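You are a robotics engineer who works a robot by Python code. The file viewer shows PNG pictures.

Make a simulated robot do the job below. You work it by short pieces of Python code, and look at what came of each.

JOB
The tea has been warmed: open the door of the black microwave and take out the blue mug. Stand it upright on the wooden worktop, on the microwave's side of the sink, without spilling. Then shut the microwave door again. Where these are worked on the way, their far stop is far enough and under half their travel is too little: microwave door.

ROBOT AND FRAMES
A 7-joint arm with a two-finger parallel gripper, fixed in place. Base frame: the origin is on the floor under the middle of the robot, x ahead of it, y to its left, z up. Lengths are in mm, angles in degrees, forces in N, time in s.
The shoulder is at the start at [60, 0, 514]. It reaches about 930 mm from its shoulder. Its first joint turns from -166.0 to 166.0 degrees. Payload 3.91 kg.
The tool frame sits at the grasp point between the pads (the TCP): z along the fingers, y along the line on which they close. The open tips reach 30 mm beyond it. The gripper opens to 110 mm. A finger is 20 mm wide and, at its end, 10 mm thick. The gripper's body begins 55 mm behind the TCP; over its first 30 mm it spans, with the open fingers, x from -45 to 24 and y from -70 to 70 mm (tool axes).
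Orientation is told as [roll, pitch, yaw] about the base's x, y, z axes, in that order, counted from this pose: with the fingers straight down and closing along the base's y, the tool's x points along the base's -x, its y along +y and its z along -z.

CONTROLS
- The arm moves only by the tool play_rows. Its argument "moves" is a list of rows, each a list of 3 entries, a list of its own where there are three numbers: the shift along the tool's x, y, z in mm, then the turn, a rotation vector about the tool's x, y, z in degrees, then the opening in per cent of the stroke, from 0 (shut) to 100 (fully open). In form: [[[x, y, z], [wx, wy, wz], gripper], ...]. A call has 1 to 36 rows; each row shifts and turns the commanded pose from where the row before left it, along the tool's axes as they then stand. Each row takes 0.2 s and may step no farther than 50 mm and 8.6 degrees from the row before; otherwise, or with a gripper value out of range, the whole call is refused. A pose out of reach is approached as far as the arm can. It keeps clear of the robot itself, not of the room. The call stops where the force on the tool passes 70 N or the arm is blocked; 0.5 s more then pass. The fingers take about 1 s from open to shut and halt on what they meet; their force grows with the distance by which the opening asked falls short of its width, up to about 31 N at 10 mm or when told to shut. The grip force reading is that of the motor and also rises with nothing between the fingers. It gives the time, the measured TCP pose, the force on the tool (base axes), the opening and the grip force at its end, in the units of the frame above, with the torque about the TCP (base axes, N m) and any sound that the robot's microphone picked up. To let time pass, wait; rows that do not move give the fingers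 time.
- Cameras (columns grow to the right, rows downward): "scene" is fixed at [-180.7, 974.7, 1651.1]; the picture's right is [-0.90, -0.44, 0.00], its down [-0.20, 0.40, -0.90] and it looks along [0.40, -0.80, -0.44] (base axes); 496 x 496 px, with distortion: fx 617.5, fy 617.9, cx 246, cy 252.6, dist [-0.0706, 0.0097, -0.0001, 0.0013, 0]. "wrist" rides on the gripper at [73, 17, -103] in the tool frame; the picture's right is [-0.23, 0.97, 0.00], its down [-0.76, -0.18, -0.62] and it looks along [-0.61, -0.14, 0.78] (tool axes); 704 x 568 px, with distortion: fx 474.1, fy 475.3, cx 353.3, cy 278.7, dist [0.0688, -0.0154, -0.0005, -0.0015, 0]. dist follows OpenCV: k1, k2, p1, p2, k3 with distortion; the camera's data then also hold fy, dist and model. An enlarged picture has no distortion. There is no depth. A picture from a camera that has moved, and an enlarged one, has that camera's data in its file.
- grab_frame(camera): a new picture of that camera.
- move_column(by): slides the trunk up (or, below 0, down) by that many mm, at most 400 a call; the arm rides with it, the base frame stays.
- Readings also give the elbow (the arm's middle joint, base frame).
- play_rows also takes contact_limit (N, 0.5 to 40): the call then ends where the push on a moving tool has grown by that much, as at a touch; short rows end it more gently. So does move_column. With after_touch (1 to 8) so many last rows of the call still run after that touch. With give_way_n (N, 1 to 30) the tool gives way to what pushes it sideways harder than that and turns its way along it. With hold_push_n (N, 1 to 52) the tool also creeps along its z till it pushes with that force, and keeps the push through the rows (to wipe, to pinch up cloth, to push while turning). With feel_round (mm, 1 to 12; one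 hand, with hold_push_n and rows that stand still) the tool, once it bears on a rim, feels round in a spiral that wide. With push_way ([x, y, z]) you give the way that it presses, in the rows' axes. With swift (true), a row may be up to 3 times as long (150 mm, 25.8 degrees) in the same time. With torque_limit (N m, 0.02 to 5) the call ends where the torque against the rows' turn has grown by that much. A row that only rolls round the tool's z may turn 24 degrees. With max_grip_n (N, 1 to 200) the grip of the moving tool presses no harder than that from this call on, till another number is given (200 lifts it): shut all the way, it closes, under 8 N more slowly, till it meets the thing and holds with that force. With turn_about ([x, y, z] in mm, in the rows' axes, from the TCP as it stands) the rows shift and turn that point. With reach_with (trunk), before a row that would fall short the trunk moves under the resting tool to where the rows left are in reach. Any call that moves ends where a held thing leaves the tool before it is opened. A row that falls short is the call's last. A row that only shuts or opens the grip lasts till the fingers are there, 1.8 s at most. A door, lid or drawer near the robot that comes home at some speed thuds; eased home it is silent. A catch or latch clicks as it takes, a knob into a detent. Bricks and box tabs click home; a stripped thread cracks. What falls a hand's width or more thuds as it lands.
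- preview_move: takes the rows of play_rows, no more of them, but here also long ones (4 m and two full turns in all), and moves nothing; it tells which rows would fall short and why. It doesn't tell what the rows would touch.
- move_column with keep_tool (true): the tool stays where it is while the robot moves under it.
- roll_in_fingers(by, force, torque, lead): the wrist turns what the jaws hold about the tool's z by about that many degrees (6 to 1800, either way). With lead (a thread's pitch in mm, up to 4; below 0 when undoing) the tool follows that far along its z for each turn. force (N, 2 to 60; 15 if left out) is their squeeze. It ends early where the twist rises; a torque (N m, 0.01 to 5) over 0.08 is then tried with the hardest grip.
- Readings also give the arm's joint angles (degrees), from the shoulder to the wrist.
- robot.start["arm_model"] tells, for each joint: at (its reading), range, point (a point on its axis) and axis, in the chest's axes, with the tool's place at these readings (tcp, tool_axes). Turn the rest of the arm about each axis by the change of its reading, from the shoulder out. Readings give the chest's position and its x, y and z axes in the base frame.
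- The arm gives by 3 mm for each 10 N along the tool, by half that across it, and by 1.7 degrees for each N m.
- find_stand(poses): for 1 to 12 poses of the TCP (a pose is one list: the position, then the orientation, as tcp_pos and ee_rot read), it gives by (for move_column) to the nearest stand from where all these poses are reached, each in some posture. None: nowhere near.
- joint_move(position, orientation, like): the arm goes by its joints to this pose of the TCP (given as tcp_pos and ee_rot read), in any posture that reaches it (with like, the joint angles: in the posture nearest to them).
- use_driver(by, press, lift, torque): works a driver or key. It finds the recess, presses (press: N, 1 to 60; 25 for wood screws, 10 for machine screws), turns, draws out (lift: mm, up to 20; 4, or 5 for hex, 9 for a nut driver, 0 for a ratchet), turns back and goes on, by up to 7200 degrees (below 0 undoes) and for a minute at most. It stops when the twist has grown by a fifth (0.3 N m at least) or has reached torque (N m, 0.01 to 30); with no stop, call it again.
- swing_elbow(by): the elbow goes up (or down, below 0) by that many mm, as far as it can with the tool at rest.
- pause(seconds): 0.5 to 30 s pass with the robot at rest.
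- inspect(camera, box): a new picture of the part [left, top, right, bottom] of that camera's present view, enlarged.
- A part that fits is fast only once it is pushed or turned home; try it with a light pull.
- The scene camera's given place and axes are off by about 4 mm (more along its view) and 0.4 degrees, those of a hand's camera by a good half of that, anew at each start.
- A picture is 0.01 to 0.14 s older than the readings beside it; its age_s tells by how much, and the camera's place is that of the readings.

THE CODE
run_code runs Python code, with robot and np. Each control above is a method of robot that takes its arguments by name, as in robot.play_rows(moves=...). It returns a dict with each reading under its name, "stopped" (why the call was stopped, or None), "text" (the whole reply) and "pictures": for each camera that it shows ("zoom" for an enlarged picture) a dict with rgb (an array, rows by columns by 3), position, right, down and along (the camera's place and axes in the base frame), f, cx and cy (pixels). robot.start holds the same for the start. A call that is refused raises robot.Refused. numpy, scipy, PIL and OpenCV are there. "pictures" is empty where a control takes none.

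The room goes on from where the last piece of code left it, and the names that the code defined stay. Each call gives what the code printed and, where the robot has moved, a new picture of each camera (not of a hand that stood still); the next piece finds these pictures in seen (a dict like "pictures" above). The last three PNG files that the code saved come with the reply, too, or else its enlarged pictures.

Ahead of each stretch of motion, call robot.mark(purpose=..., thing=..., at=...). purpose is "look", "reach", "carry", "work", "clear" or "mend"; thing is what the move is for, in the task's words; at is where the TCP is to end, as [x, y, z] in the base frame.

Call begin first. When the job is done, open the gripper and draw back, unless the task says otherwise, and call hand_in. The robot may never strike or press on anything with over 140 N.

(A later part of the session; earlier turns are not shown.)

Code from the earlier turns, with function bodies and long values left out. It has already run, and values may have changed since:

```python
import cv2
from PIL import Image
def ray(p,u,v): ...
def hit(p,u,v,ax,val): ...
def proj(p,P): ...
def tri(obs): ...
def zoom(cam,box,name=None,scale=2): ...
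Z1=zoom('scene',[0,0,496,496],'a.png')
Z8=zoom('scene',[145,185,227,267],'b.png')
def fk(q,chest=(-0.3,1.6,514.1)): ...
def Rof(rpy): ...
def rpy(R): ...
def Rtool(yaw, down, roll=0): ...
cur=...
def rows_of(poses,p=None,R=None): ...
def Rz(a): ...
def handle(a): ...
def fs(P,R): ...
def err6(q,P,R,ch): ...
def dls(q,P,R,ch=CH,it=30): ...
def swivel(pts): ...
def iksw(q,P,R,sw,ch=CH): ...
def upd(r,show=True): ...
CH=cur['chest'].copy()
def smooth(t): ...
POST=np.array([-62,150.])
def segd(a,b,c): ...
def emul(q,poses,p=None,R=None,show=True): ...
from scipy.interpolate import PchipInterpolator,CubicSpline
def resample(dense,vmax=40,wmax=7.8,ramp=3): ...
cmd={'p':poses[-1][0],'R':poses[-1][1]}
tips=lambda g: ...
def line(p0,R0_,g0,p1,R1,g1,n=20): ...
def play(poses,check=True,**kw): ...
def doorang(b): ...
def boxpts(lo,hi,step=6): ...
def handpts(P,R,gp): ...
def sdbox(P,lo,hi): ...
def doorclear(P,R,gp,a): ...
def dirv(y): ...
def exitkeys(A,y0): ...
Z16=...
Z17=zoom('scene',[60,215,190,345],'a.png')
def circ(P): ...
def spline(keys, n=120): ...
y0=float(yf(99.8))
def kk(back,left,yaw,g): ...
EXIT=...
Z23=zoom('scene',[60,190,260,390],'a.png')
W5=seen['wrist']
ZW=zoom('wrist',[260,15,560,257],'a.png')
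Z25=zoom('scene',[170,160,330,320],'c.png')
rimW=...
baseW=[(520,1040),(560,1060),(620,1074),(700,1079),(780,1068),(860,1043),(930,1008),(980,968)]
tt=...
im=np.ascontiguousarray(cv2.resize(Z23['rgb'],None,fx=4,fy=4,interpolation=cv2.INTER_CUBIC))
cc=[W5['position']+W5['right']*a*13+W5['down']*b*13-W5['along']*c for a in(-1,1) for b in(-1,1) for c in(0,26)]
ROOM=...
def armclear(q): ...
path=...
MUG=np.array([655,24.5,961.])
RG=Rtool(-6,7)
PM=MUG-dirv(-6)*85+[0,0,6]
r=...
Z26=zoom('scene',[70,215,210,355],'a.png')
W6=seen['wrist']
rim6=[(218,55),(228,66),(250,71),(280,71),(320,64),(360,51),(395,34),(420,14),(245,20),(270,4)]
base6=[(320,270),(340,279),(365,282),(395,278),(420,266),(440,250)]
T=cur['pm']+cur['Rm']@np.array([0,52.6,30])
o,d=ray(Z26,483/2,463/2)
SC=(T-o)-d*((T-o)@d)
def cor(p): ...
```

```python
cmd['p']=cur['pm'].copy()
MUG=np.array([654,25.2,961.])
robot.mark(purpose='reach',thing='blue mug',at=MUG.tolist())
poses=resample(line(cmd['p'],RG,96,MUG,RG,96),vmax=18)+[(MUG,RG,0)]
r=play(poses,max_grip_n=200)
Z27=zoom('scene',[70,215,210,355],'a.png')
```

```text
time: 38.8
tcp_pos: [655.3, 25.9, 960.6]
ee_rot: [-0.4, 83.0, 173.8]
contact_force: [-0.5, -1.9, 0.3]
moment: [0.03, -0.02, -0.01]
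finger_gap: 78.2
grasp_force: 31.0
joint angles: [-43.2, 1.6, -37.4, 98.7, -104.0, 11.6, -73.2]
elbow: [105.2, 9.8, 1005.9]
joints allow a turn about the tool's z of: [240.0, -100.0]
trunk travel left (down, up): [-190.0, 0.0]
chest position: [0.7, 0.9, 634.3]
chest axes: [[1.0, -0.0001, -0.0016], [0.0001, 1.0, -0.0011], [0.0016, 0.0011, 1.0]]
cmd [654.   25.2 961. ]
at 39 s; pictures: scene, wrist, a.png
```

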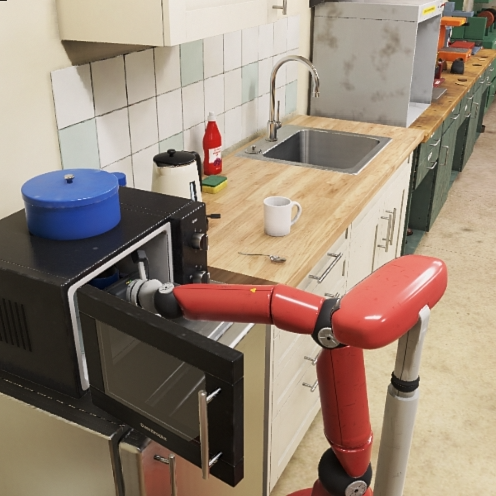

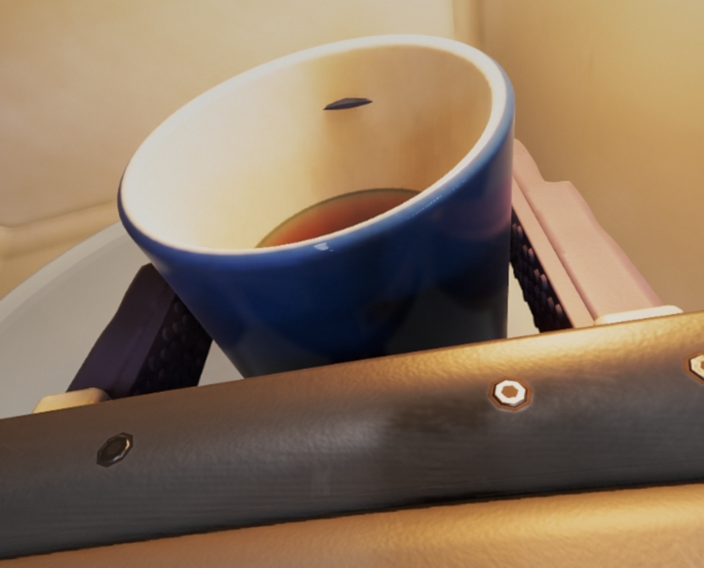

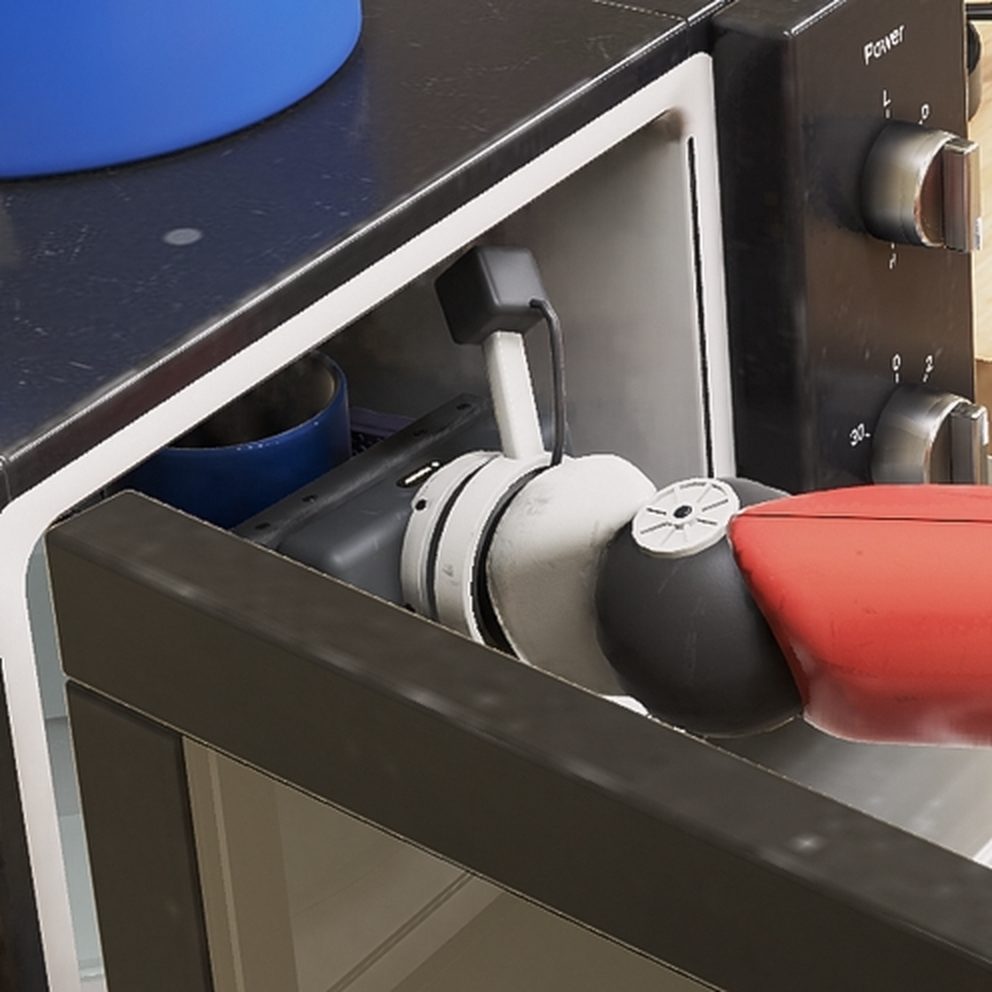

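```python
W7=seen['wrist']
keys=[[654,25.2,974,-6,7,0],[620,29,976,-6,7,0],[540,35,977,-6,7,0],[440,25,988,-14,7,0],[372,-40,1000,-28,7,0],[360,-140,1005,-38,7,0],[385,-230,1005,-40,7,0],[450,-295,1005,-40,7,0]]
dense=spline(keys,200)
poses=[(MUG+[0,0,3],RG,0),(MUG+[0,0,8],RG,0),(MUG+[0,0,13],RG,0)]+resample(dense,vmax=24,wmax=4,ramp=5)
print(len(poses))
qs=emul(cur['q'],poses,show=False)
KN=([455,-150,925],[493,-106,1075]);PN=([492,-178,870],[860,-52,1123])
worst=1e9
for p,qq in zip(poses,qs):
    y=np.degrees(np.arctan2(p[1][1,2],p[1][0,2]))
    pts=np.vstack(list(handpts(p[0],p[1],72).values())+[p[0]+dirv(y)*78,p[0]+dirv(y+15)*78,p[0]+dirv(y-15)*78]+[p[0]+dirv(a)*42 for a in range(0,360,20)])
    c=(sdbox(pts,*KN).min(),sdbox(pts,*PN).min());worst=min(worst,*c)
    print(p[0],np.array(c),qq,armclear(qq)[0])
if worst>15:
    robot.mark(purpose='carry',thing='blue mug',at=poses[-1][0].tolist())
    r=play(poses)
    Z28=zoom('scene',[170,150,350,330],'a.png')
```

```text
33
[654.   25.2 964. ] [93.9 19.9] [ -43.3    1.7  -37.5   98.1 -100.    11.9  -77.3] ('fore-panel', 40)
[654.   25.2 969. ] [93.9 19.9] [-43.4   1.7 -37.5  97.3 -96.1  11.8 -81.3] ('fore-panel', 40)
[654.   25.2 974. ] [93.9 19.9] [-43.4   1.6 -37.5  96.5 -92.2  11.7 -85.4] ('fore-panel', 40)
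[649.4  25.8 974.3] [92.  20.5] [-43.8   0.8 -37.2  97.2 -92.5  12.4 -85.4] ('fore-panel', 41)
[640.2  26.9 975. ] [88.8 21.6] [-44.4  -1.  -36.6  98.7 -93.2  13.8 -85.6] ('fore-panel', 43)
[626.4  28.4 975.8] [85.7 23.1] [-45.3  -3.5 -35.5 100.7 -94.   16.  -86. ] ('fore-panel', 48)
[608.   30.2 976.2] [84.4 24.9] [-46.2  -6.9 -33.8 103.5 -94.9  18.9 -86.5] ('fore-panel', 57)
[584.9  32.4 976.5] [84.2 27.1] [-47.  -10.9 -31.5 106.8 -95.3  22.5 -87.6] ('fore-panel', 72)
[561.8  34.2 976.7] [83.7 29. ] [-47.4 -14.7 -29.  109.9 -95.2  25.9 -88.8] ('fore-panel', 88)
[538.7  35.  977. ] [83.7 31. ] [-47.6 -18.5 -26.5 112.7 -94.5  29.  -90.3] ('fore-fridge', 96)
[515.5  34.4 978.3] [83.8 30.3] [-47.6 -22.  -23.7 115.2 -93.3  32.7 -92. ] ('fore-fridge', 101)
[492.5  32.8 980.6] [82.7 28.7] [-47.3 -25.  -20.6 117.1 -91.6  37.2 -93.5] ('fore-fridge', 110)
[469.7  30.2 983.6] [80.2 27.8] [-46.8 -27.6 -17.2 118.6 -89.7  42.3 -94.7] ('fore-fridge', 122)
[447.1  26.5 987. ] [77.1 34.8] [-46.1 -29.8 -13.8 119.8 -87.9  47.5 -95.7] ('fore-fridge', 135)
[425.3  19.7 990.2] [70.7 31.4] [-45.2 -31.9 -10.8 120.7 -86.2  52.5 -96.6] ('fore-fridge', 148)
[406.1   7.2 993.2] [66.7 26.3] [-44.1 -34.   -8.6 121.3 -84.9  56.7 -97.5] ('fore-fridge', 160)
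[389.6  -8.9 996.1] [49.6 33.1] [-42.8 -35.8  -7.3 121.8 -84.   60.1 -98.6] ('fore-fridge', 170)
[376.7 -27.9 998.7] [33.2 39.8] [-41.4 -37.4  -6.8 122.1 -83.6  62.7 -99.5] ('fore-fridge', 178)
[ 369.6  -49.8 1000.8] [25.  46.8] [ -40.   -38.5   -7.6  122.1  -83.9   64.2 -100.4] ('fore-fridge', 180)
[ 365.4  -72.5 1002.5] [18.3 52.2] [ -38.8  -39.3   -9.   122.   -84.6   64.9 -101.1] ('fore-fridge', 181)
[ 362.4  -95.4 1003.8] [19.2 56.2] [ -37.7  -40.1  -10.8  121.8  -85.5   64.9 -102. ] ('fore-fridge', 181)
[ 360.6 -118.5 1004.7] [22. 59.] [ -37.   -40.9  -13.   121.6  -86.6   64.3 -102.9] ('fore-fridge', 180)
[ 360.  -141.7 1005. ] [32.2 60.2] [ -36.5  -41.7  -15.7  121.4  -87.8   62.9 -104. ] ('fore-fridge', 179)
[ 362.6 -164.7 1005. ] [37.1 60.8] [ -36.5  -42.2  -18.9  120.9  -89.2   60.9 -105.1] ('fore-fridge', 176)
[ 368.3 -187.1 1005. ] [36.3 67. ] [ -36.7  -42.2  -22.5  119.9  -90.7   58.7 -105.9] ('fore-fridge', 171)
[ 376. -209. 1005.] [43.3 61.8] [ -37.2  -41.8  -26.2  118.7  -92.2   56.2 -106.5] ('fore-fridge', 166)
[ 385.1 -230.3 1005. ] [50.8 61.6] [ -38.1  -41.1  -30.1  117.1  -93.6   53.5 -107.2] ('fore-fridge', 161)
[ 397.6 -249.8 1005. ] [57.8 63. ] [ -39.4  -39.9  -34.3  115.2  -94.8   50.7 -107.5] ('fore-worktop', 151)
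[ 413.3 -266.7 1005. ] [53.9 62.9] [ -41.2  -38.   -38.6  112.9  -96.    47.9 -107.3] ('fore-worktop', 133)
[ 427.4 -278.8 1005. ] [53.4 63.1] [ -43.   -36.2  -42.3  110.8  -96.7   45.8 -107. ] ('fore-worktop', 121)
[ 438.5 -287.1 1005. ] [52.6 59.4] [ -44.5  -34.8  -45.1  109.2  -97.1   44.1 -106.6] ('fore-worktop', 113)
[ 446.1 -292.4 1005. ] [51.8 55.7] [ -45.6  -33.8  -47.1  108.1  -97.4   43.1 -106.4] ('fore-worktop', 108)
[ 450. -295. 1005.] [51.3 54.3] [ -46.2  -33.2  -48.1  107.5  -97.5   42.5 -106.3] ('fore-worktop', 106)
time: 46.5
tcp_pos: [449.9, -296.0, 1003.0]
ee_rot: [0.4, 83.1, 140.7]
contact_force: [0.6, 0.4, -4.6]
moment: [0.05, 0.02, 0.01]
finger_gap: 78.2
grasp_force: 30.7
joint angles: [-48.0, -34.4, -48.5, 107.6, -98.6, 43.7, -106.4]
elbow: [-49.9, -160.6, 957.6]
joints allow a turn about the tool's z of: [320.0, -60.0]
trunk travel left (down, up): [-190.0, 0.0]
chest position: [0.5, -0.0, 634.1]
chest axes: [[1.0, 0.0, -0.0005], [0.0, 1.0, 0.0007], [0.0005, -0.0007, 1.0]]
cmd [ 450. -295. 1005.]
at 46 s; pictures: scene, wrist, a.png
```

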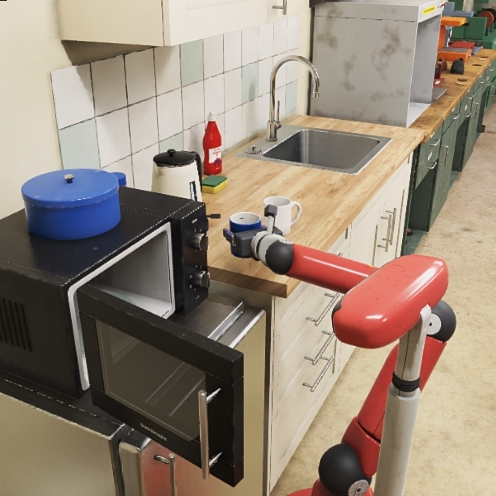

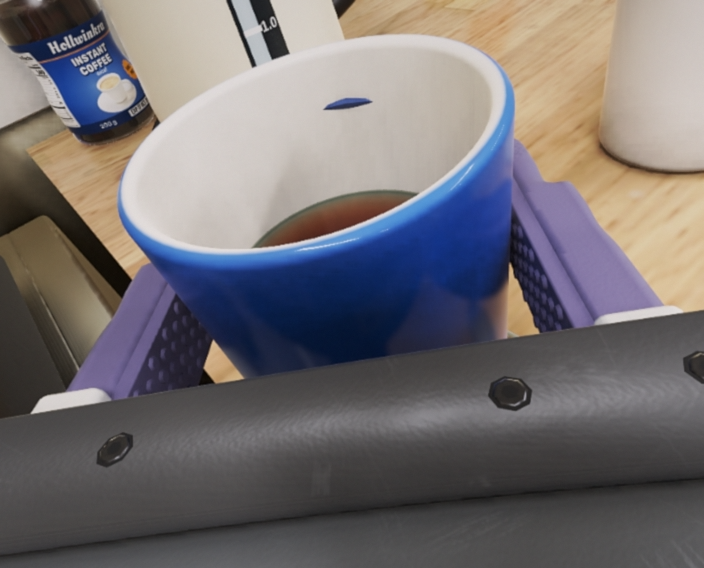

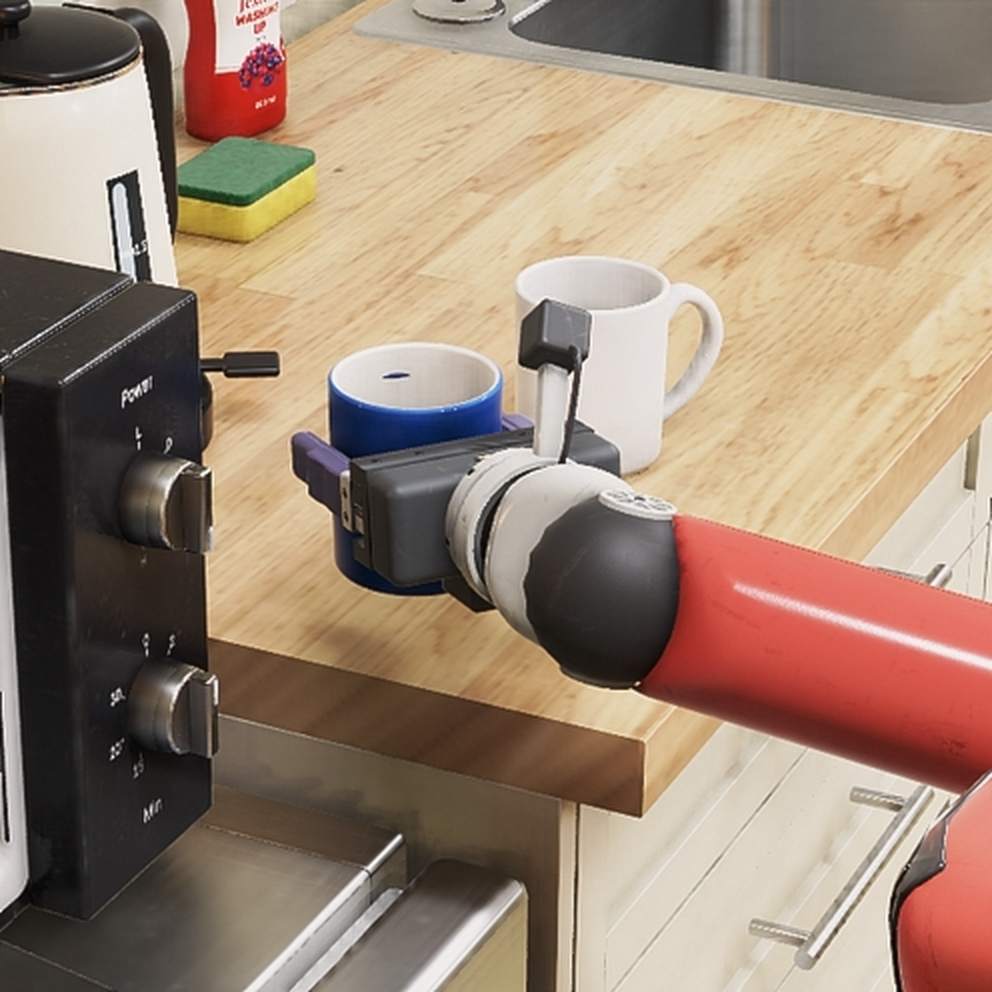

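```python
W8=seen['wrist']
for z in (890,900,910):
    print(z,'edge wrist',hit(W8,27,150,2,z),hit(W8,132,278,2,z),hit(W8,206,370,2,z),'scene',hit(cor(Z28),212/2,637/2,2,z),hit(cor(Z28),643/2,740/2,2,z))
    print('  white',circ([hit(W8,u,v,2,z) for u,v in [(602,147),(612,158),(635,168),(665,173),(700,172)]]),circ([hit(cor(Z25),u/2,v/2,2,z) for u,v in [(586,450),(610,468),(660,477),(710,472),(738,456)]]))
    print('  jar',hit(W8,110,141,2,z))
for uv in [(228,0),(252,65),(105,10),(158,120),(330,0),(343,38)]:
    o,d=ray(W8,*uv);print(uv,np.degrees(np.arctan2(d[1],d[0])))
def xy_inter(a,b):
    (o1,d1),(o2,d2)=ray(*a),ray(*b);t=np.linalg.solve(np.c_[d1[:2],-d2[:2]],(o2-o1)[:2]);return o1+d1*t[0],o2+d2*t[1]
print('gauge',xy_inter((W8,243,5),(cor(Z28),128/2,272/2)))
print('kettle axis',xy_inter((W8,232,20),(cor(Z1),347/2,307/2)))
print(W8['position'])
```

```text
890 edge wrist [1006.3 -253.4  890. ] [ 682.2 -250.9  890. ] [ 566.4 -250.1  890. ] scene [ 554.8 -284.6  890. ] [ 327.9 -282.4  890. ]
  white (array([ 474.1, -557.2]), np.float64(40.89027942079797)) (array([ 479.3, -566.7]), np.float64(37.84362340771163))
  jar [ 920.4 -321.1  890. ]
900 edge wrist [ 974.3 -253.2  900. ] [ 666.5 -250.8  900. ] [ 556.5 -250.   900. ] scene [ 545.1 -267.9  900. ] [ 321.2 -265.7  900. ]
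  white (array([ 468.8, -541.7]), np.float64(38.83549151020052)) (array([ 470.6, -546.3]), np.float64(37.34339013936007))
  jar [ 892.7 -317.4  900. ]
910 edge wrist [ 942.3 -253.   910. ] [ 650.8 -250.7  910. ] [ 546.6 -250.   910. ] scene [ 535.4 -251.2  910. ] [ 314.5 -249.1  910. ]
  white (array([ 463.6, -526.2]), np.float64(36.78070359961291)) (array([ 461.9, -525.9]), np.float64(36.84315687101389))
  jar [ 865.1 -313.8  910. ]
(228, 0) -25.09552745699676
(252, 65) -25.039080606595057
(105, 10) -13.779297166907686
(158, 120) -12.974511326877677
(330, 0) -35.252586690462294
(343, 38) -35.698830495734725
gauge (array([ 660.5, -393.3, 1014.8]), array([ 660.5, -393.3, 1022.7]))
kettle axis (array([ 741.1, -420.4,  988.8]), array([ 741.1, -420.4, 1141.4]))
[ 369.5 -249.1 1089. ]
at 46 s; pictures: none, as the robot has not moved
```

```python
KA=np.array([741,-420.])
for z in (930,945,960): print(z,'switch',hit(cor(Z8),915/2,375/2,2,z),hit(cor(Z8),745/2,377/2,2,z))
def sil(p,u,v):
    o,d=ray(p,u,v);t=(KA-o[:2])@d[:2]/(d[:2]@d[:2]);X=o+d*t;return np.linalg.norm(X[:2]-KA),X[2]
print('kettle radius',sil(cor(Z8),770/2,450/2),sil(cor(Z8),768/2,520/2),sil(cor(Z8),692/2,205/2),sil(W8,158,120),sil(W8,343,38))
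SP=[hit(cor(Z25),422/2,578/2,2,913),hit(cor(Z25),600/2,590/2,2,922),hit(cor(Z25),720/2,620/2,2,918)];print('spoon',SP)
print('handle mark',tri([(W8,348,103),(cor(Z28),396/2,375/2)]),cur['pm'])
```

```text
930 switch [ 641.3 -515.4  930. ] [ 678.5 -495.6  930. ]
945 switch [ 624.2 -484.1  945. ] [ 660.6 -464.8  945. ]
960 switch [ 607.  -452.8  960. ] [ 642.6 -433.9  960. ]
kettle radius (np.float64(97.57568870324575), np.float64(924.9440238019025)) (np.float64(96.58756584069178), np.float64(906.2768108973429)) (np.float64(80.59921891278685), np.float64(989.1009381310803)) (np.float64(83.12865168104969), np.float64(945.3429812139864)) (np.float64(77.99229166919704), np.float64(956.3628472408896))
spoon [array([ 496.5, -344.3,  913. ]), array([ 415. , -351.3,  922. ]), array([ 361.1, -355.1,  918. ])]
handle mark (array([ 472.7, -320. , 1030.6]), [1.050261429265735, 1.0502614292657217]) [ 449.9 -296.  1003. ]
at 46 s; pictures: none, as the robot has not moved
```

```python
C=np.array([558,-378,964.]);RP=Rtool(-38,7)
poses=resample(spline([list(cmd['p'])+[-40,7,0],[530,-357,1001,-38.5,7,0],[555,-376,990,-38,7,0],[558,-378,976,-38,7,0]]),vmax=20,wmax=4,ramp=4)
qs=emul(cur['q'],poses+[(C,RP,0)],show=False);print(qs[-1],armclear(qs[-1]))
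robot.mark(purpose='carry',thing='blue mug',at=C.tolist())
r=play(poses)
print(armclear(cur['q']))
if r and not r['stopped'] and armclear(cur['q'])[0][1]>20:
    poses=[(np.array([558,-378,z]),RP,0) for z in np.arange(974.5,954,-1.5)]
    r=play(poses,contact_limit=4)
Z29=zoom('scene',[180,185,310,315],'a.png')
```

```text
[ -77.6  -31.1  -84.9   93.2 -107.9   32.2 -101.1] [('fore-worktop', 27), ('fore-panel', 41)]
time: 49.6
tcp_pos: [560.4, -377.6, 975.4]
ee_rot: [1.4, 83.1, 143.3]
contact_force: [0.1, -0.4, -4.9]
moment: [-0.05, 0.01, -0.01]
finger_gap: 78.2
grasp_force: 31.2
joint angles: [-78.2, -30.3, -85.2, 91.1, -104.9, 32.1, -103.9]
elbow: [60.1, -189.6, 957.4]
joints allow a turn about the tool's z of: [320.0, -70.0]
trunk travel left (down, up): [-190.0, 0.0]
chest position: [1.9, -2.5, 633.8]
chest axes: [[1.0, 0.0, -0.0014], [0.0, 1.0, 0.0012], [0.0014, -0.0012, 1.0]]
cmd [ 558. -378.  976.]
[('fore-worktop', 39), ('fore-panel', 40)]
time: 51.8
tcp_pos: [562.0, -379.4, 967.0]
ee_rot: [0.5, 83.1, 142.4]
contact_force: [0.5, 0.1, -2.3]
moment: [0.01, -0.07, -0.02]
finger_gap: 78.2
grasp_force: 31.2
joint angles: [-78.0, -30.5, -85.5, 92.5, -107.3, 31.9, -101.3]
elbow: [57.8, -188.3, 960.7]
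joints allow a turn about the tool's z of: [310.0, -80.0]
trunk travel left (down, up): [-190.0, 0.0]
chest position: [1.9, -2.5, 633.8]
chest axes: [[1.0, 0.0, -0.0014], [0.0, 1.0, 0.0012], [0.0014, -0.0012, 1.0]]
stopped in row 8: the force on the tool changed by as much as was asked; the commanded pose now lies on the row's line, as far along as the tool got
stopped: stopped in row 8: the force on the tool changed by as much as was asked; the commanded pose now lies on the row's line, as far along as the tool got
cmd [ 562.  -379.4  967. ]
at 52 s; pictures: scene, wrist, a.png
```

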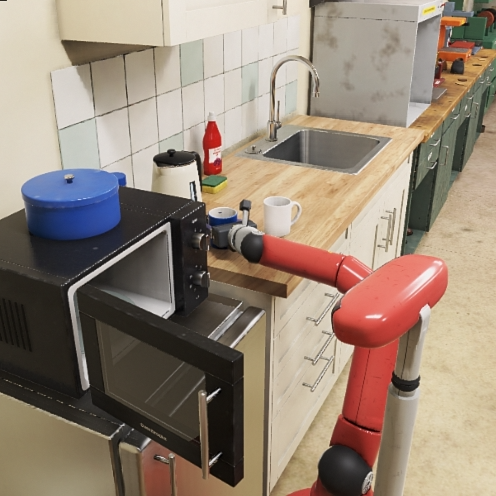

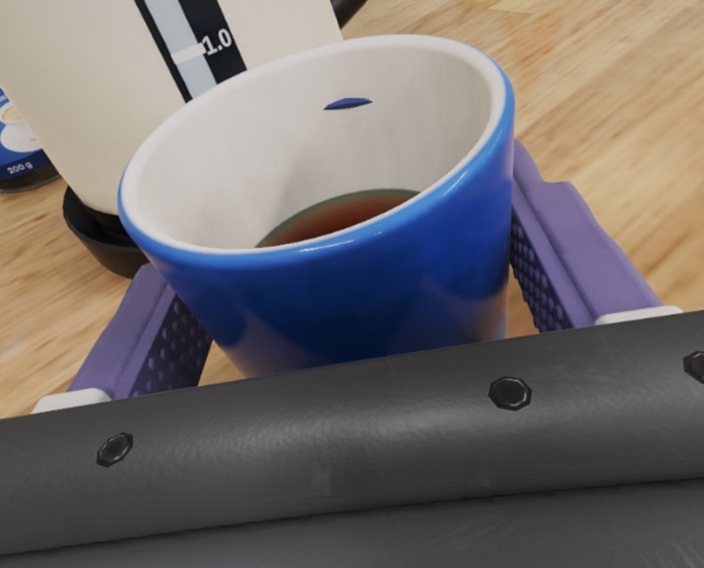

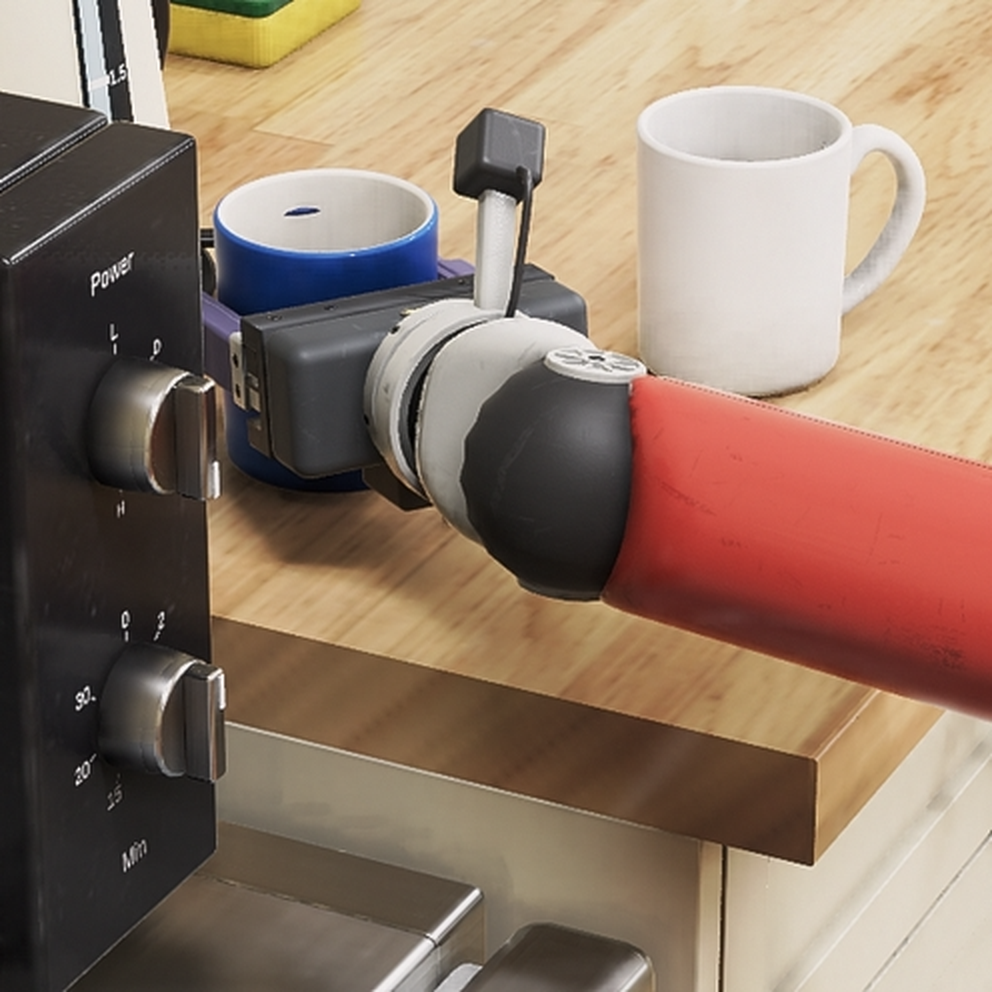

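```python
P=cur['pm'].copy();Rm=cur['Rm'].copy()
E=P-dirv(-38)*115+[0,0,28]
robot.mark(purpose='clear',thing='blue mug',at=E.tolist())
poses=[(P,Rm,100)]+resample(line(P,Rm,100,E,RP,100),vmax=28)
r=play(poses)
Z30=zoom('scene',[180,185,310,315],'a.png')
```

```text
time: 54.9
tcp_pos: [469.9, -307.9, 993.0]
ee_rot: [-0.7, 82.6, 141.7]
contact_force: [-0.5, 1.0, 0.4]
moment: [0.02, 0.01, -0.01]
finger_gap: 110.3
grasp_force: 0.0
joint angles: [-49.3, -31.9, -54.0, 106.1, -98.3, 37.3, -105.8]
elbow: [-35.5, -155.7, 963.8]
joints allow a turn about the tool's z of: [320.0, -70.0]
trunk travel left (down, up): [-190.0, 0.0]
chest position: [-0.2, -1.0, 634.2]
chest axes: [[1.0, 0.0, -0.0002], [0.0, 1.0, 0.0005], [0.0002, -0.0005, 1.0]]
cmd [ 471.4 -308.6  995. ]
at 55 s; pictures: scene, wrist, a.png
```

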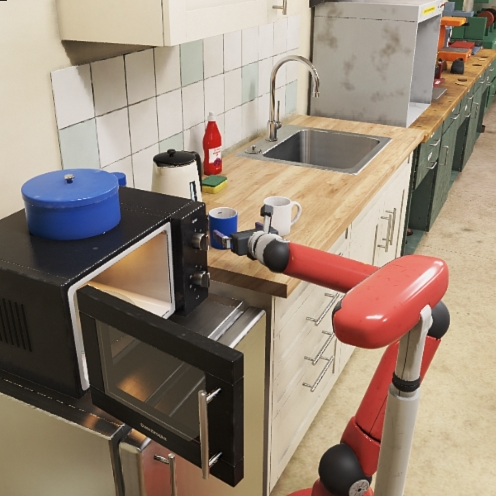

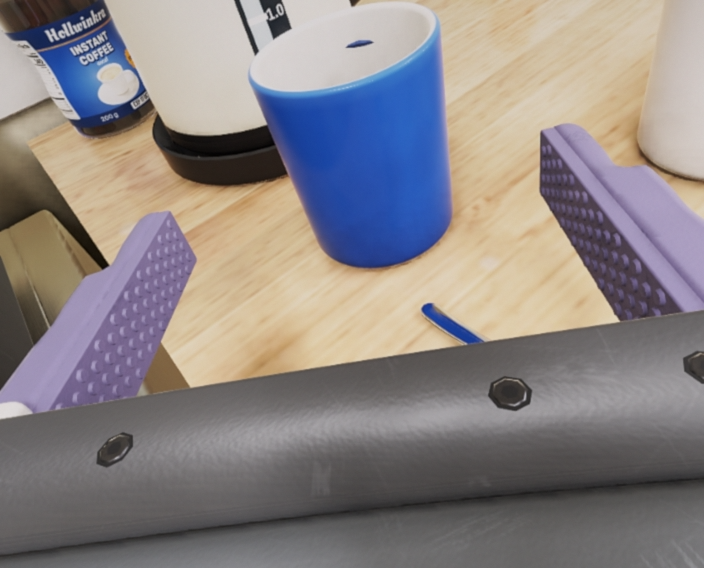

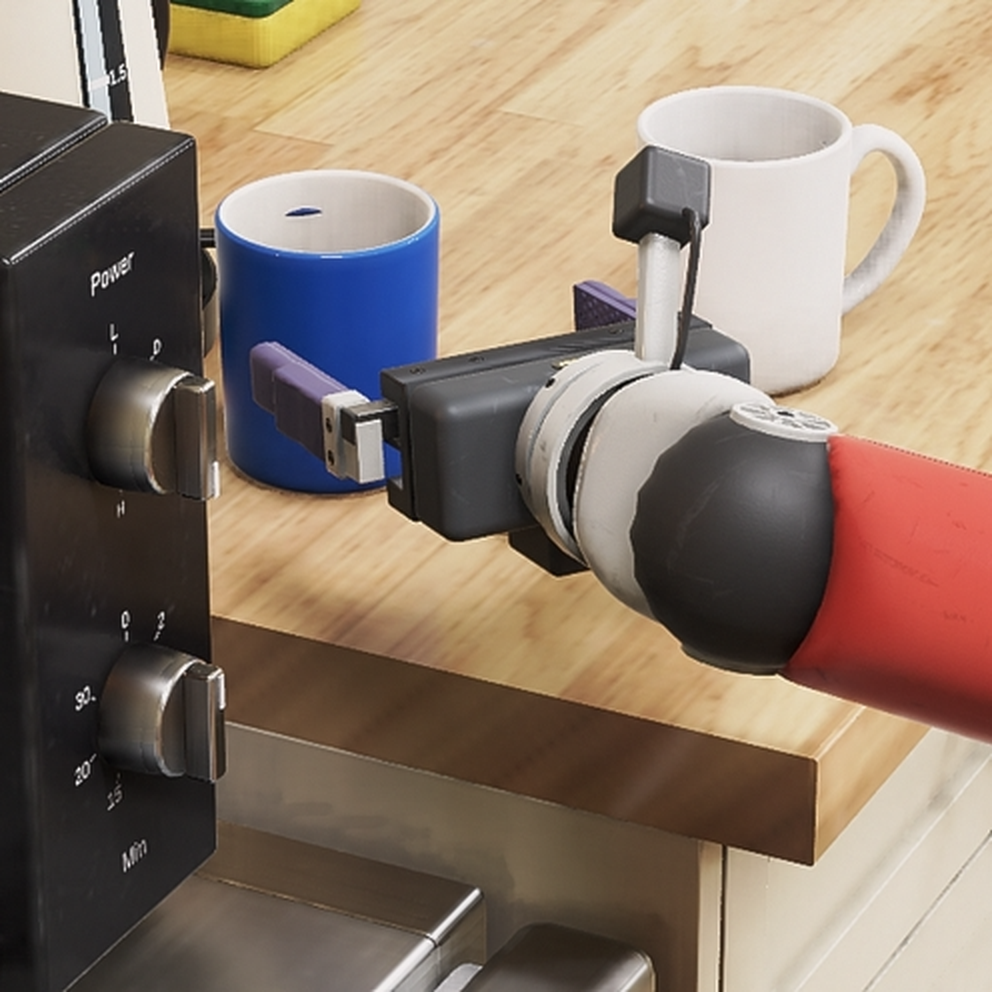

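```python
Z31=zoom('scene',[150,326,320,496],'a.png')
keys=[list(cmd['p'])+[-38,7,100],[375,-215,995,-20,10,70],[290,-50,990,13,16,35],[185,150,982,47,22,22]]+[k[:5]+[24] for k in EXIT[::-1][:-2]]
poses=resample(spline(keys,200),vmax=42,wmax=7)
print(len(poses))
for p in poses:
    pts=np.vstack(list(handpts(*p).values()))
    print(p[0],round(sdbox(pts,*KN).min()),round(np.linalg.norm((p[0]-p[1][:,2]*205)[:2]-POST)),doorclear(*p,100)[:2])
print(robot.preview_move(moves=rows_of(poses,cmd['p'],cmd['R']))['text'])
```

```text
31
[ 460.7 -300.2  995. ] 54 487 [('wrist-door', 403), ('body-door', 442)]
[ 439.7 -282.8  995. ] 54 462 [('wrist-door', 401), ('body-door', 433)]
[ 409.7 -255.1  995. ] 53 427 [('wrist-door', 396), ('body-door', 418)]
[ 382.4 -224.7  995. ] 47 394 [('wrist-door', 392), ('body-door', 401)]
[ 359.5 -191.5  994.8] 54 367 [('body-door', 383), ('wrist-door', 386)]
[ 341.5 -158.7  994. ] 76 346 [('body-door', 365), ('wrist-door', 380)]
[ 325.8 -126.1  992.9] 97 329 [('body-door', 342), ('fL-door', 354)]
[310.7 -92.8 991.6] 110 313 [('body-door', 318), ('fL-door', 328)]
[294.2 -58.2 990.3] 126 296 [('body-door', 294), ('fL-door', 297)]
[275.7 -22.  989. ] 156 278 [('fL-door', 264), ('body-door', 269)]
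[257.4  14.6 987.7] 193 259 [('fL-door', 232), ('body-door', 244)]
[239.1  51.1 986.3] 233 239 [('fL-door', 199), ('body-door', 219)]
[220.3  87.3 984.9] 260 219 [('fL-door', 167), ('fR-door', 191)]
[200.7 123.2 983.3] 288 198 [('fL-door', 135), ('fR-door', 156)]
[179.7 158.1 981.6] 319 177 [('fL-door', 104), ('fR-door', 122)]
[153.8 189.6 979.7] 353 157 [('fL-door', 78), ('fR-door', 93)]
[127.5 220.8 977.7] 383 135 [('fL-door', 55), ('fR-door', 65)]
[107.7 256.3 975.5] 413 109 [('fR-door', 33), ('fL-door', 41)]
[ 98.6 296.  973.2] 440 87 [('fR-door', 14), ('fL-door', 49)]
[ 93.4 336.5 971.2] 464 84 [('fR-door', 25), ('body-door', 34)]
[ 97.  366.5 971. ] 493 92 [('body-door', 13), ('fR-door', 31)]
[102.4 377.9 971. ] 513 100 [('body-door', 14), ('fR-door', 33)]
[107.2 382.  971. ] 523 109 [('body-door', 17), ('fR-door', 32)]
[111.  381.4 971. ] 531 119 [('body-door', 22), ('fR-door', 29)]
[114.2 380.3 971. ] 533 132 [('fR-door', 25), ('body-door', 27)]
[117.5 379.1 971. ] 535 148 [('fR-door', 22), ('fR-bar', 24)]
[121.2 378.1 971. ] 539 166 [('fR-door', 18), ('fR-bar', 21)]
[125.8 377.3 971. ] 542 185 [('fR-door', 15), ('fR-bar', 19)]
[131.3 376.7 971. ] 546 206 [('fR-door', 11), ('fR-bar', 16)]
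[135.3 376.4 971. ] 543 220 [('fR-door', 9), ('fR-bar', 14)]
[137.4 376.2 971. ] 541 227 [('fR-door', 8), ('fR-bar', 13)]
every row is in reach
at 55 s; pictures: scene, wrist, a.png
```

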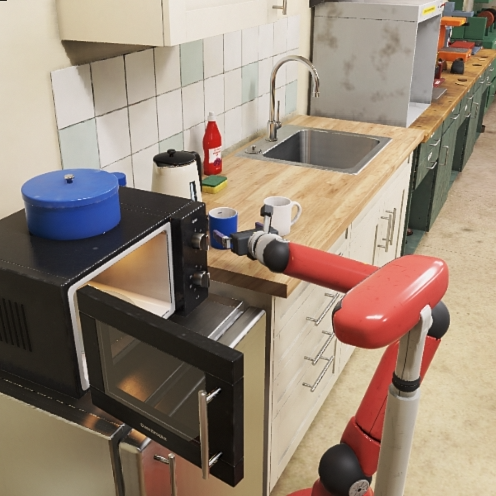

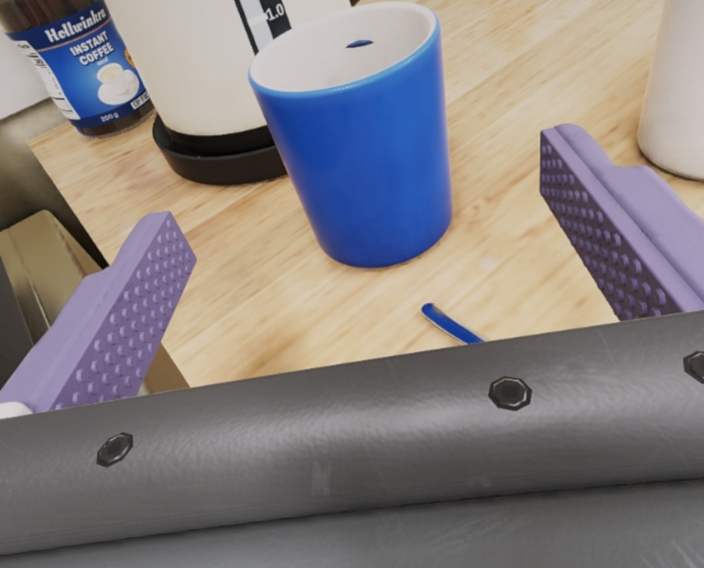

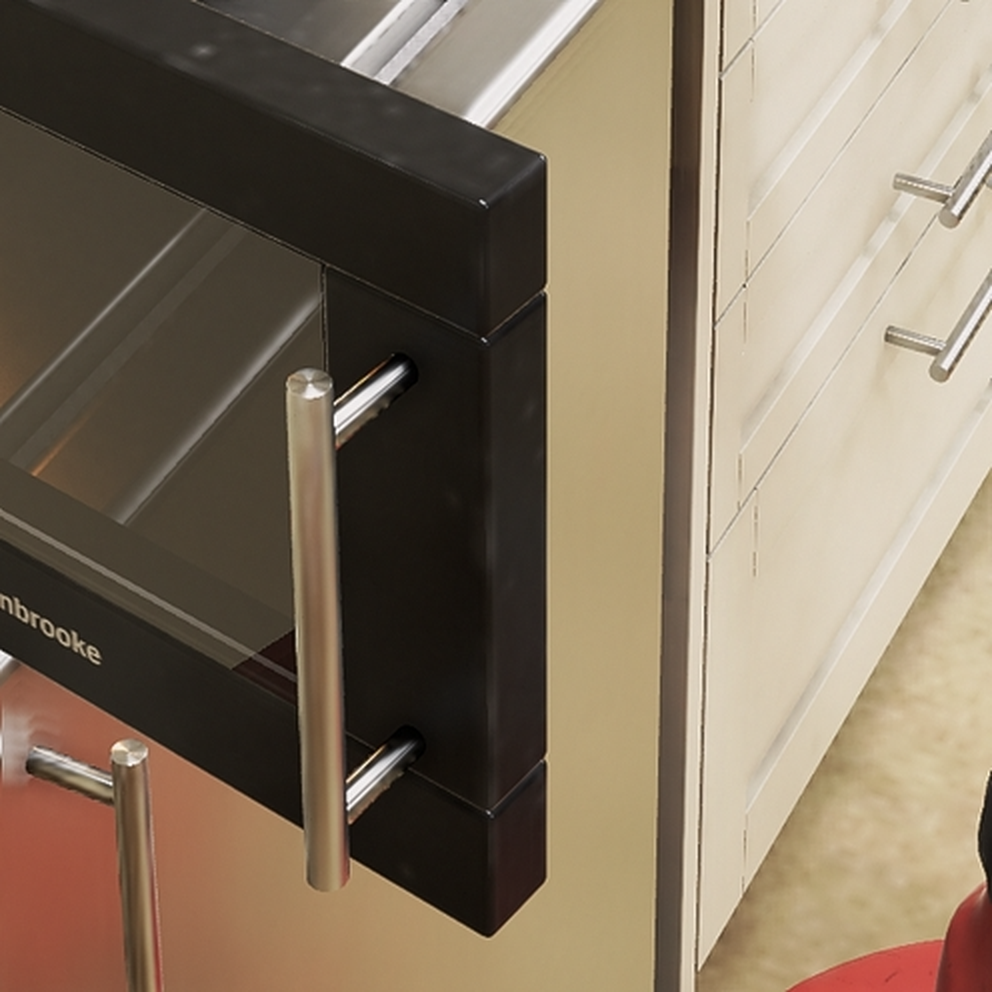

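```python
cmd['p'],cmd['R']=cur['pm'].copy(),cur['Rm'].copy()
keys[0]=list(cmd['p'])+[-37.6,7.4,100];keys[-1]=kk(52,9,y0+19,24)
poses=resample(spline(keys,200),vmax=42,wmax=7)
robot.mark(purpose='reach',thing='microwave door',at=poses[-1][0].tolist())
r=play(poses)
Z32=zoom('scene',[150,326,320,496],'a.png')
```

```text
time: 63.0
tcp_pos: [134.5, 378.8, 969.0]
ee_rot: [0.7, 62.5, -174.6]
contact_force: [0.3, 0.4, 0.2]
moment: [-0.02, 0.0, -0.01]
finger_gap: 25.1
grasp_force: 0.0
joint angles: [-108.5, -0.7, -2.1, 87.8, -62.4, 101.8, -87.4]
elbow: [53.2, 34.9, 1010.5]
joints allow a turn about the tool's z of: [260.0, -80.0]
trunk travel left (down, up): [-190.0, 0.0]
chest position: [-0.3, 1.6, 633.9]
chest axes: [[1.0, 0.0, 0.0006], [0.0, 1.0, -0.0025], [-0.0006, 0.0025, 1.0]]
cmd [132.8 376.6 971. ]
at 63 s; pictures: scene, wrist, a.png
```

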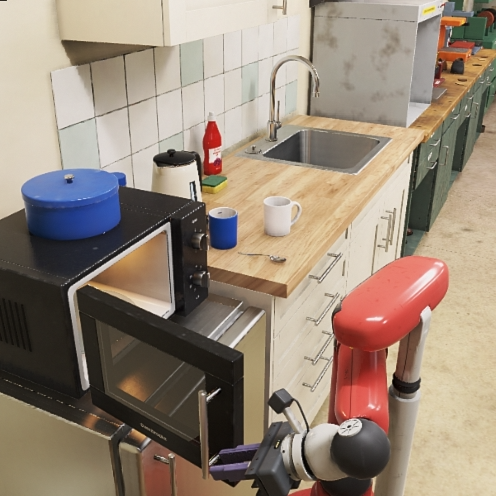

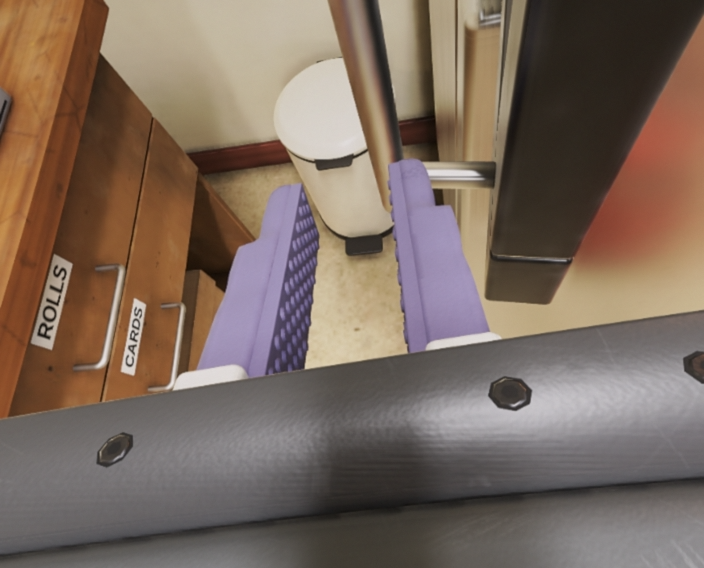

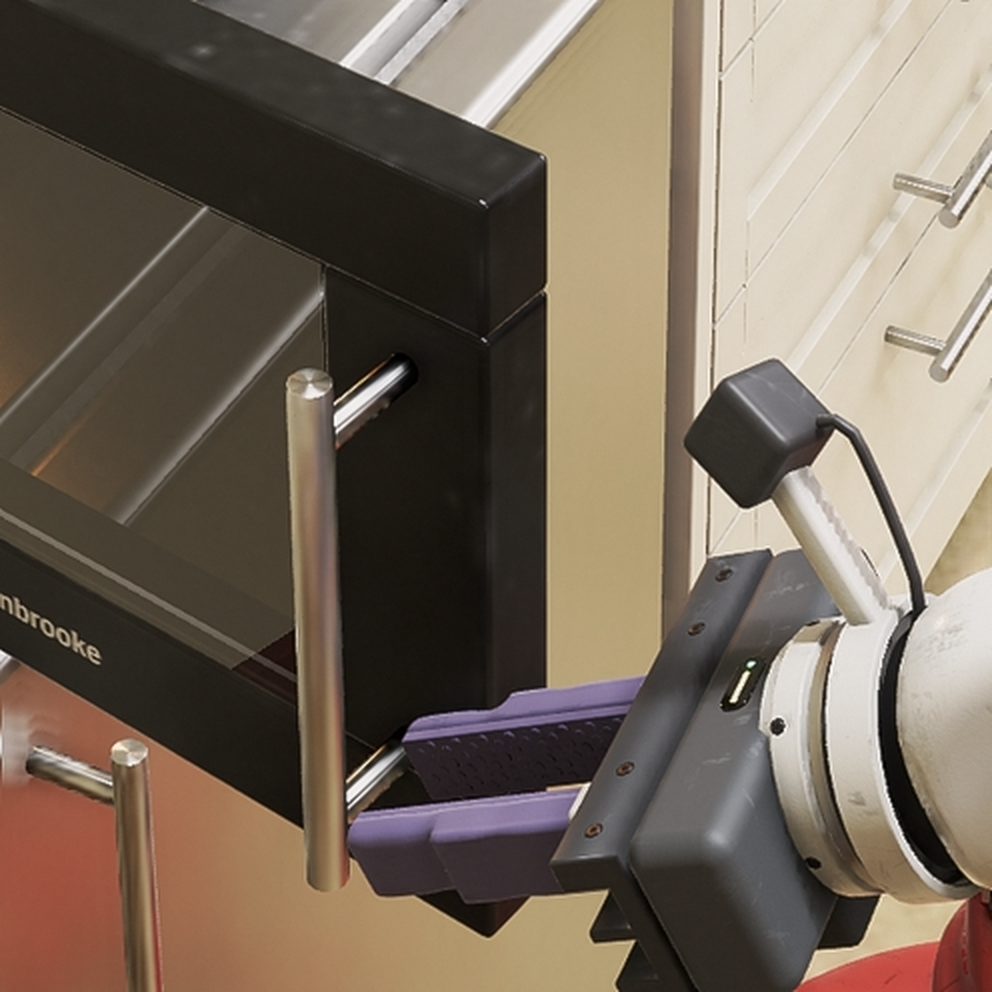

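```python
W9=seen['wrist'];print('bar',hit(W9,354,0,0,186),hit(W9,380,130,0,186))
cmd['p'],cmd['R']=cur['pm'].copy(),cur['Rm'].copy()
G=np.array([182.5,372.3,971.]);RGd=Rtool(-13,28)
poses=resample(spline([list(cmd['p'])+[4.8,27.6,24],[152,374.6,971,-4,28,25],list(G)+[-13,28,24]]),vmax=14,wmax=5,ramp=2)
for p in poses: print(p[0],doorclear(*p,100)[:3])
robot.mark(purpose='reach',thing='microwave door',at=G.tolist())
r=play(poses+[(G,RGd,0)],max_grip_n=14)
if r and not r['stopped'] and 10<r['finger_gap']<14 and np.linalg.norm(r['contact_force'])<15:
    H0=np.array([452,-40,971.])
    yf2=PchipInterpolator([0,16,60,86,100],[0,-1,-8,-8,-13])
    off=G-handle(99.6)
    dense=[(G,RGd,0)]+[(handle(a)+off*np.clip((a-60)/40,0,1),Rtool(float(yf2(a)),28),0) for a in np.arange(99,3.9,-1)]
    poses=resample(dense,vmax=22,ramp=4);print(len(poses),off)
    robot.mark(purpose='work',thing='microwave door',at=handle(0).tolist())
    r=play(poses)
Z33=zoom('scene',[145,185,265,325],'a.png')
```

```text
bar [ 186.   371.2 1002.5] [186.  371.5 956.9]
[138.6 377.5 969.7] [('fR-door', 9), ('fR-bar', 10), ('fL-bar', 20)]
[148.6 375.1 970.9] [('fR-door', 6), ('fR-bar', 7), ('fL-bar', 10)]
[161.7 373.5 971. ] [('fR-door', 6), ('fL-bar', 6), ('fR-bar', 9)]
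[175.6 372.5 971. ] [('fL-bar', 6), ('fR-door', 7), ('fR-bar', 9)]
[182.5 372.3 971. ] [('fL-bar', 7), ('fR-bar', 7), ('fR-door', 8)]
time: 65.5
tcp_pos: [181.4, 372.1, 971.4]
ee_rot: [0.0, 61.8, 166.7]
contact_force: [-0.5, -2.5, 0.2]
moment: [-0.02, 0.0, -0.04]
finger_gap: 12.1
grasp_force: 12.3
joint angles: [-102.8, 5.3, -6.0, 80.1, -60.9, 109.7, -84.3]
elbow: [46.9, 70.2, 1002.9]
joints allow a turn about the tool's z of: [250.0, -80.0]
trunk travel left (down, up): [-190.0, 0.0]
chest position: [-0.2, 1.7, 633.9]
chest axes: [[1.0, 0.0, 0.0005], [0.0, 1.0, -0.0028], [-0.0005, 0.0028, 1.0]]
cmd [182.5 372.3 971. ]
28 [-2.2  0.2  0. ]
time: 71.6
tcp_pos: [429.9, -36.6, 969.9]
ee_rot: [0.0, 61.7, -179.7]
contact_force: [0.5, 4.2, 4.0]
moment: [-0.03, -0.05, 0.1]
finger_gap: 12.1
grasp_force: 14.8
joint angles: [-93.3, -54.7, -29.9, 110.5, -78.7, 80.9, -128.0]
elbow: [96.5, -284.1, 879.0]
joints allow a turn about the tool's z of: [360.0, -40.0]
trunk travel left (down, up): [-190.0, 0.0]
chest position: [0.3, 1.1, 634.9]
chest axes: [[1.0, 0.0001, -0.0006], [-0.0001, 1.0, -0.0004], [0.0006, 0.0004, 1.0]]
cmd [429.8 -36.4 971. ]
at 72 s; pictures: scene, wrist, a.png
```

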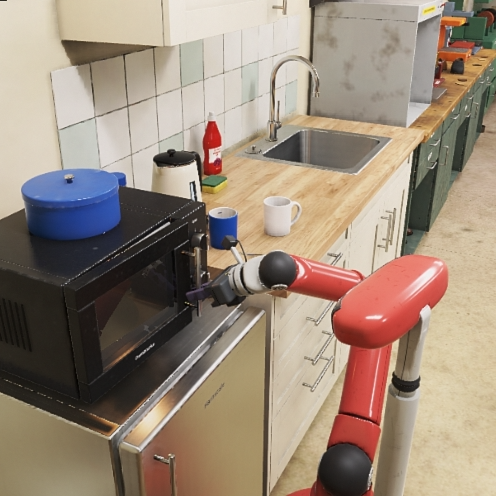

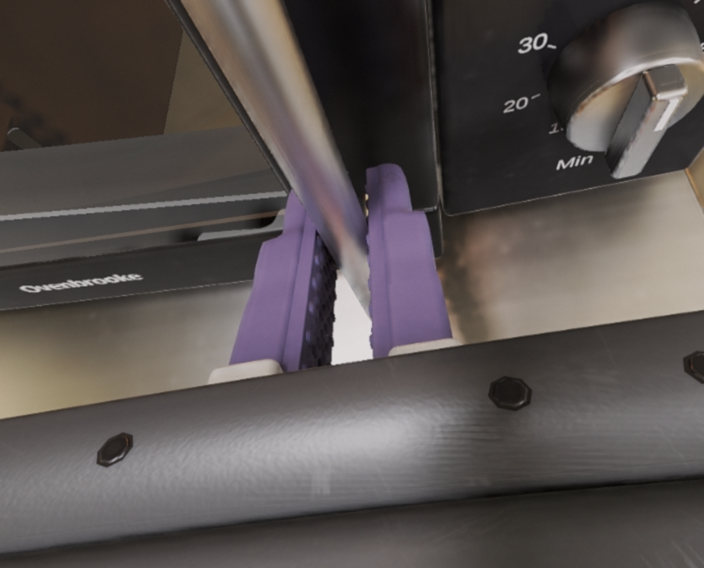

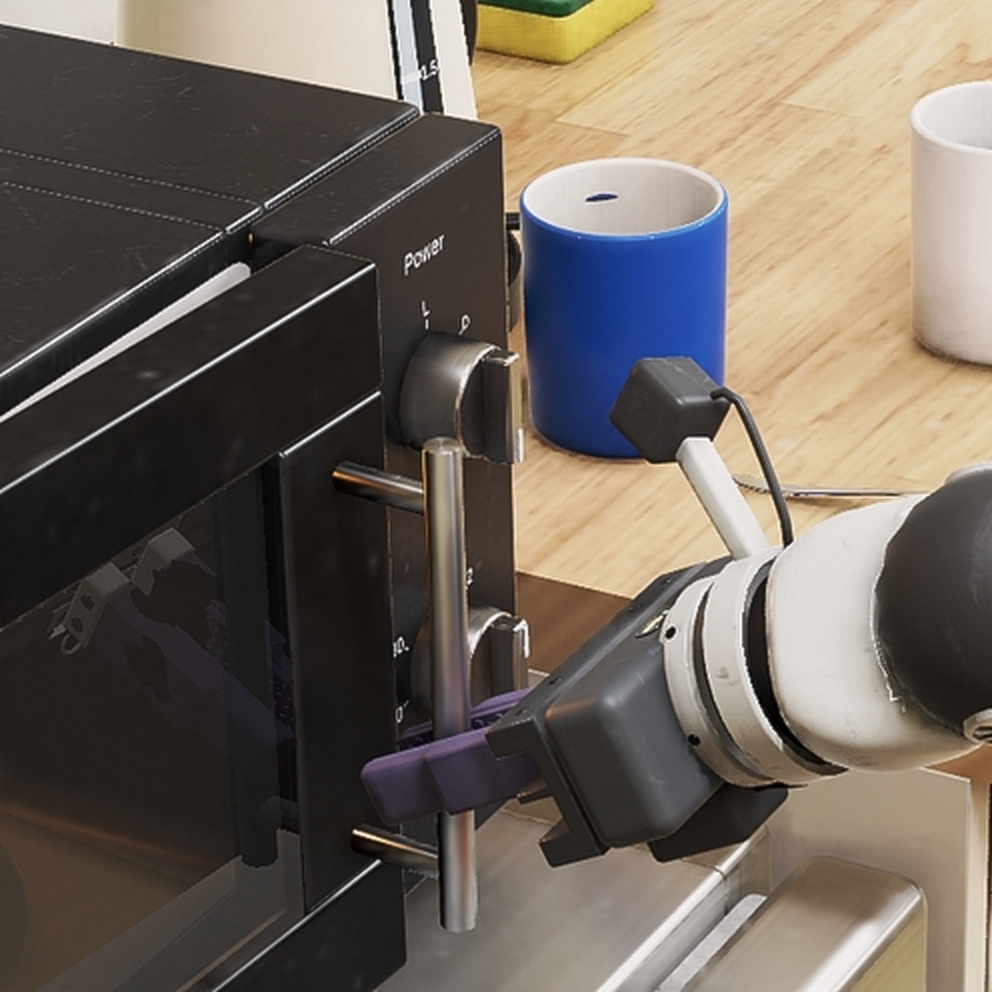

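```python
H0=np.array([452,-39.2,971.])
poses=[(handle(a),Rtool(0,28),0) for a in (3.3,2.6,1.9,1.3,0.8,0.4,0.05,-0.25,-0.55)]
robot.mark(purpose='work',thing='microwave door',at=poses[-1][0].tolist())
r=play(poses,max_grip_n=200,contact_limit=28)
Z34=zoom('scene',[145,185,227,267],'a.png')
```

```text
time: 73.6
tcp_pos: [449.3, -39.7, 969.8]
ee_rot: [0.0, 61.8, -179.7]
contact_force: [-13.7, 2.9, 0.4]
moment: [0.11, -0.12, 0.16]
finger_gap: 12.0
grasp_force: 30.6
joint angles: [-94.4, -53.9, -33.3, 108.7, -79.8, 78.7, -129.1]
elbow: [104.1, -282.5, 877.1]
joints allow a turn about the tool's z of: [360.0, -40.0]
trunk travel left (down, up): [-190.0, 0.0]
chest position: [-2.0, 0.9, 634.3]
chest axes: [[1.0, 0.0, 0.0013], [0.0, 1.0, -0.0001], [-0.0013, 0.0001, 1.0]]
heard: click
cmd [455.1 -39.6 971. ]
at 74 s; pictures: scene, wrist, a.png
```

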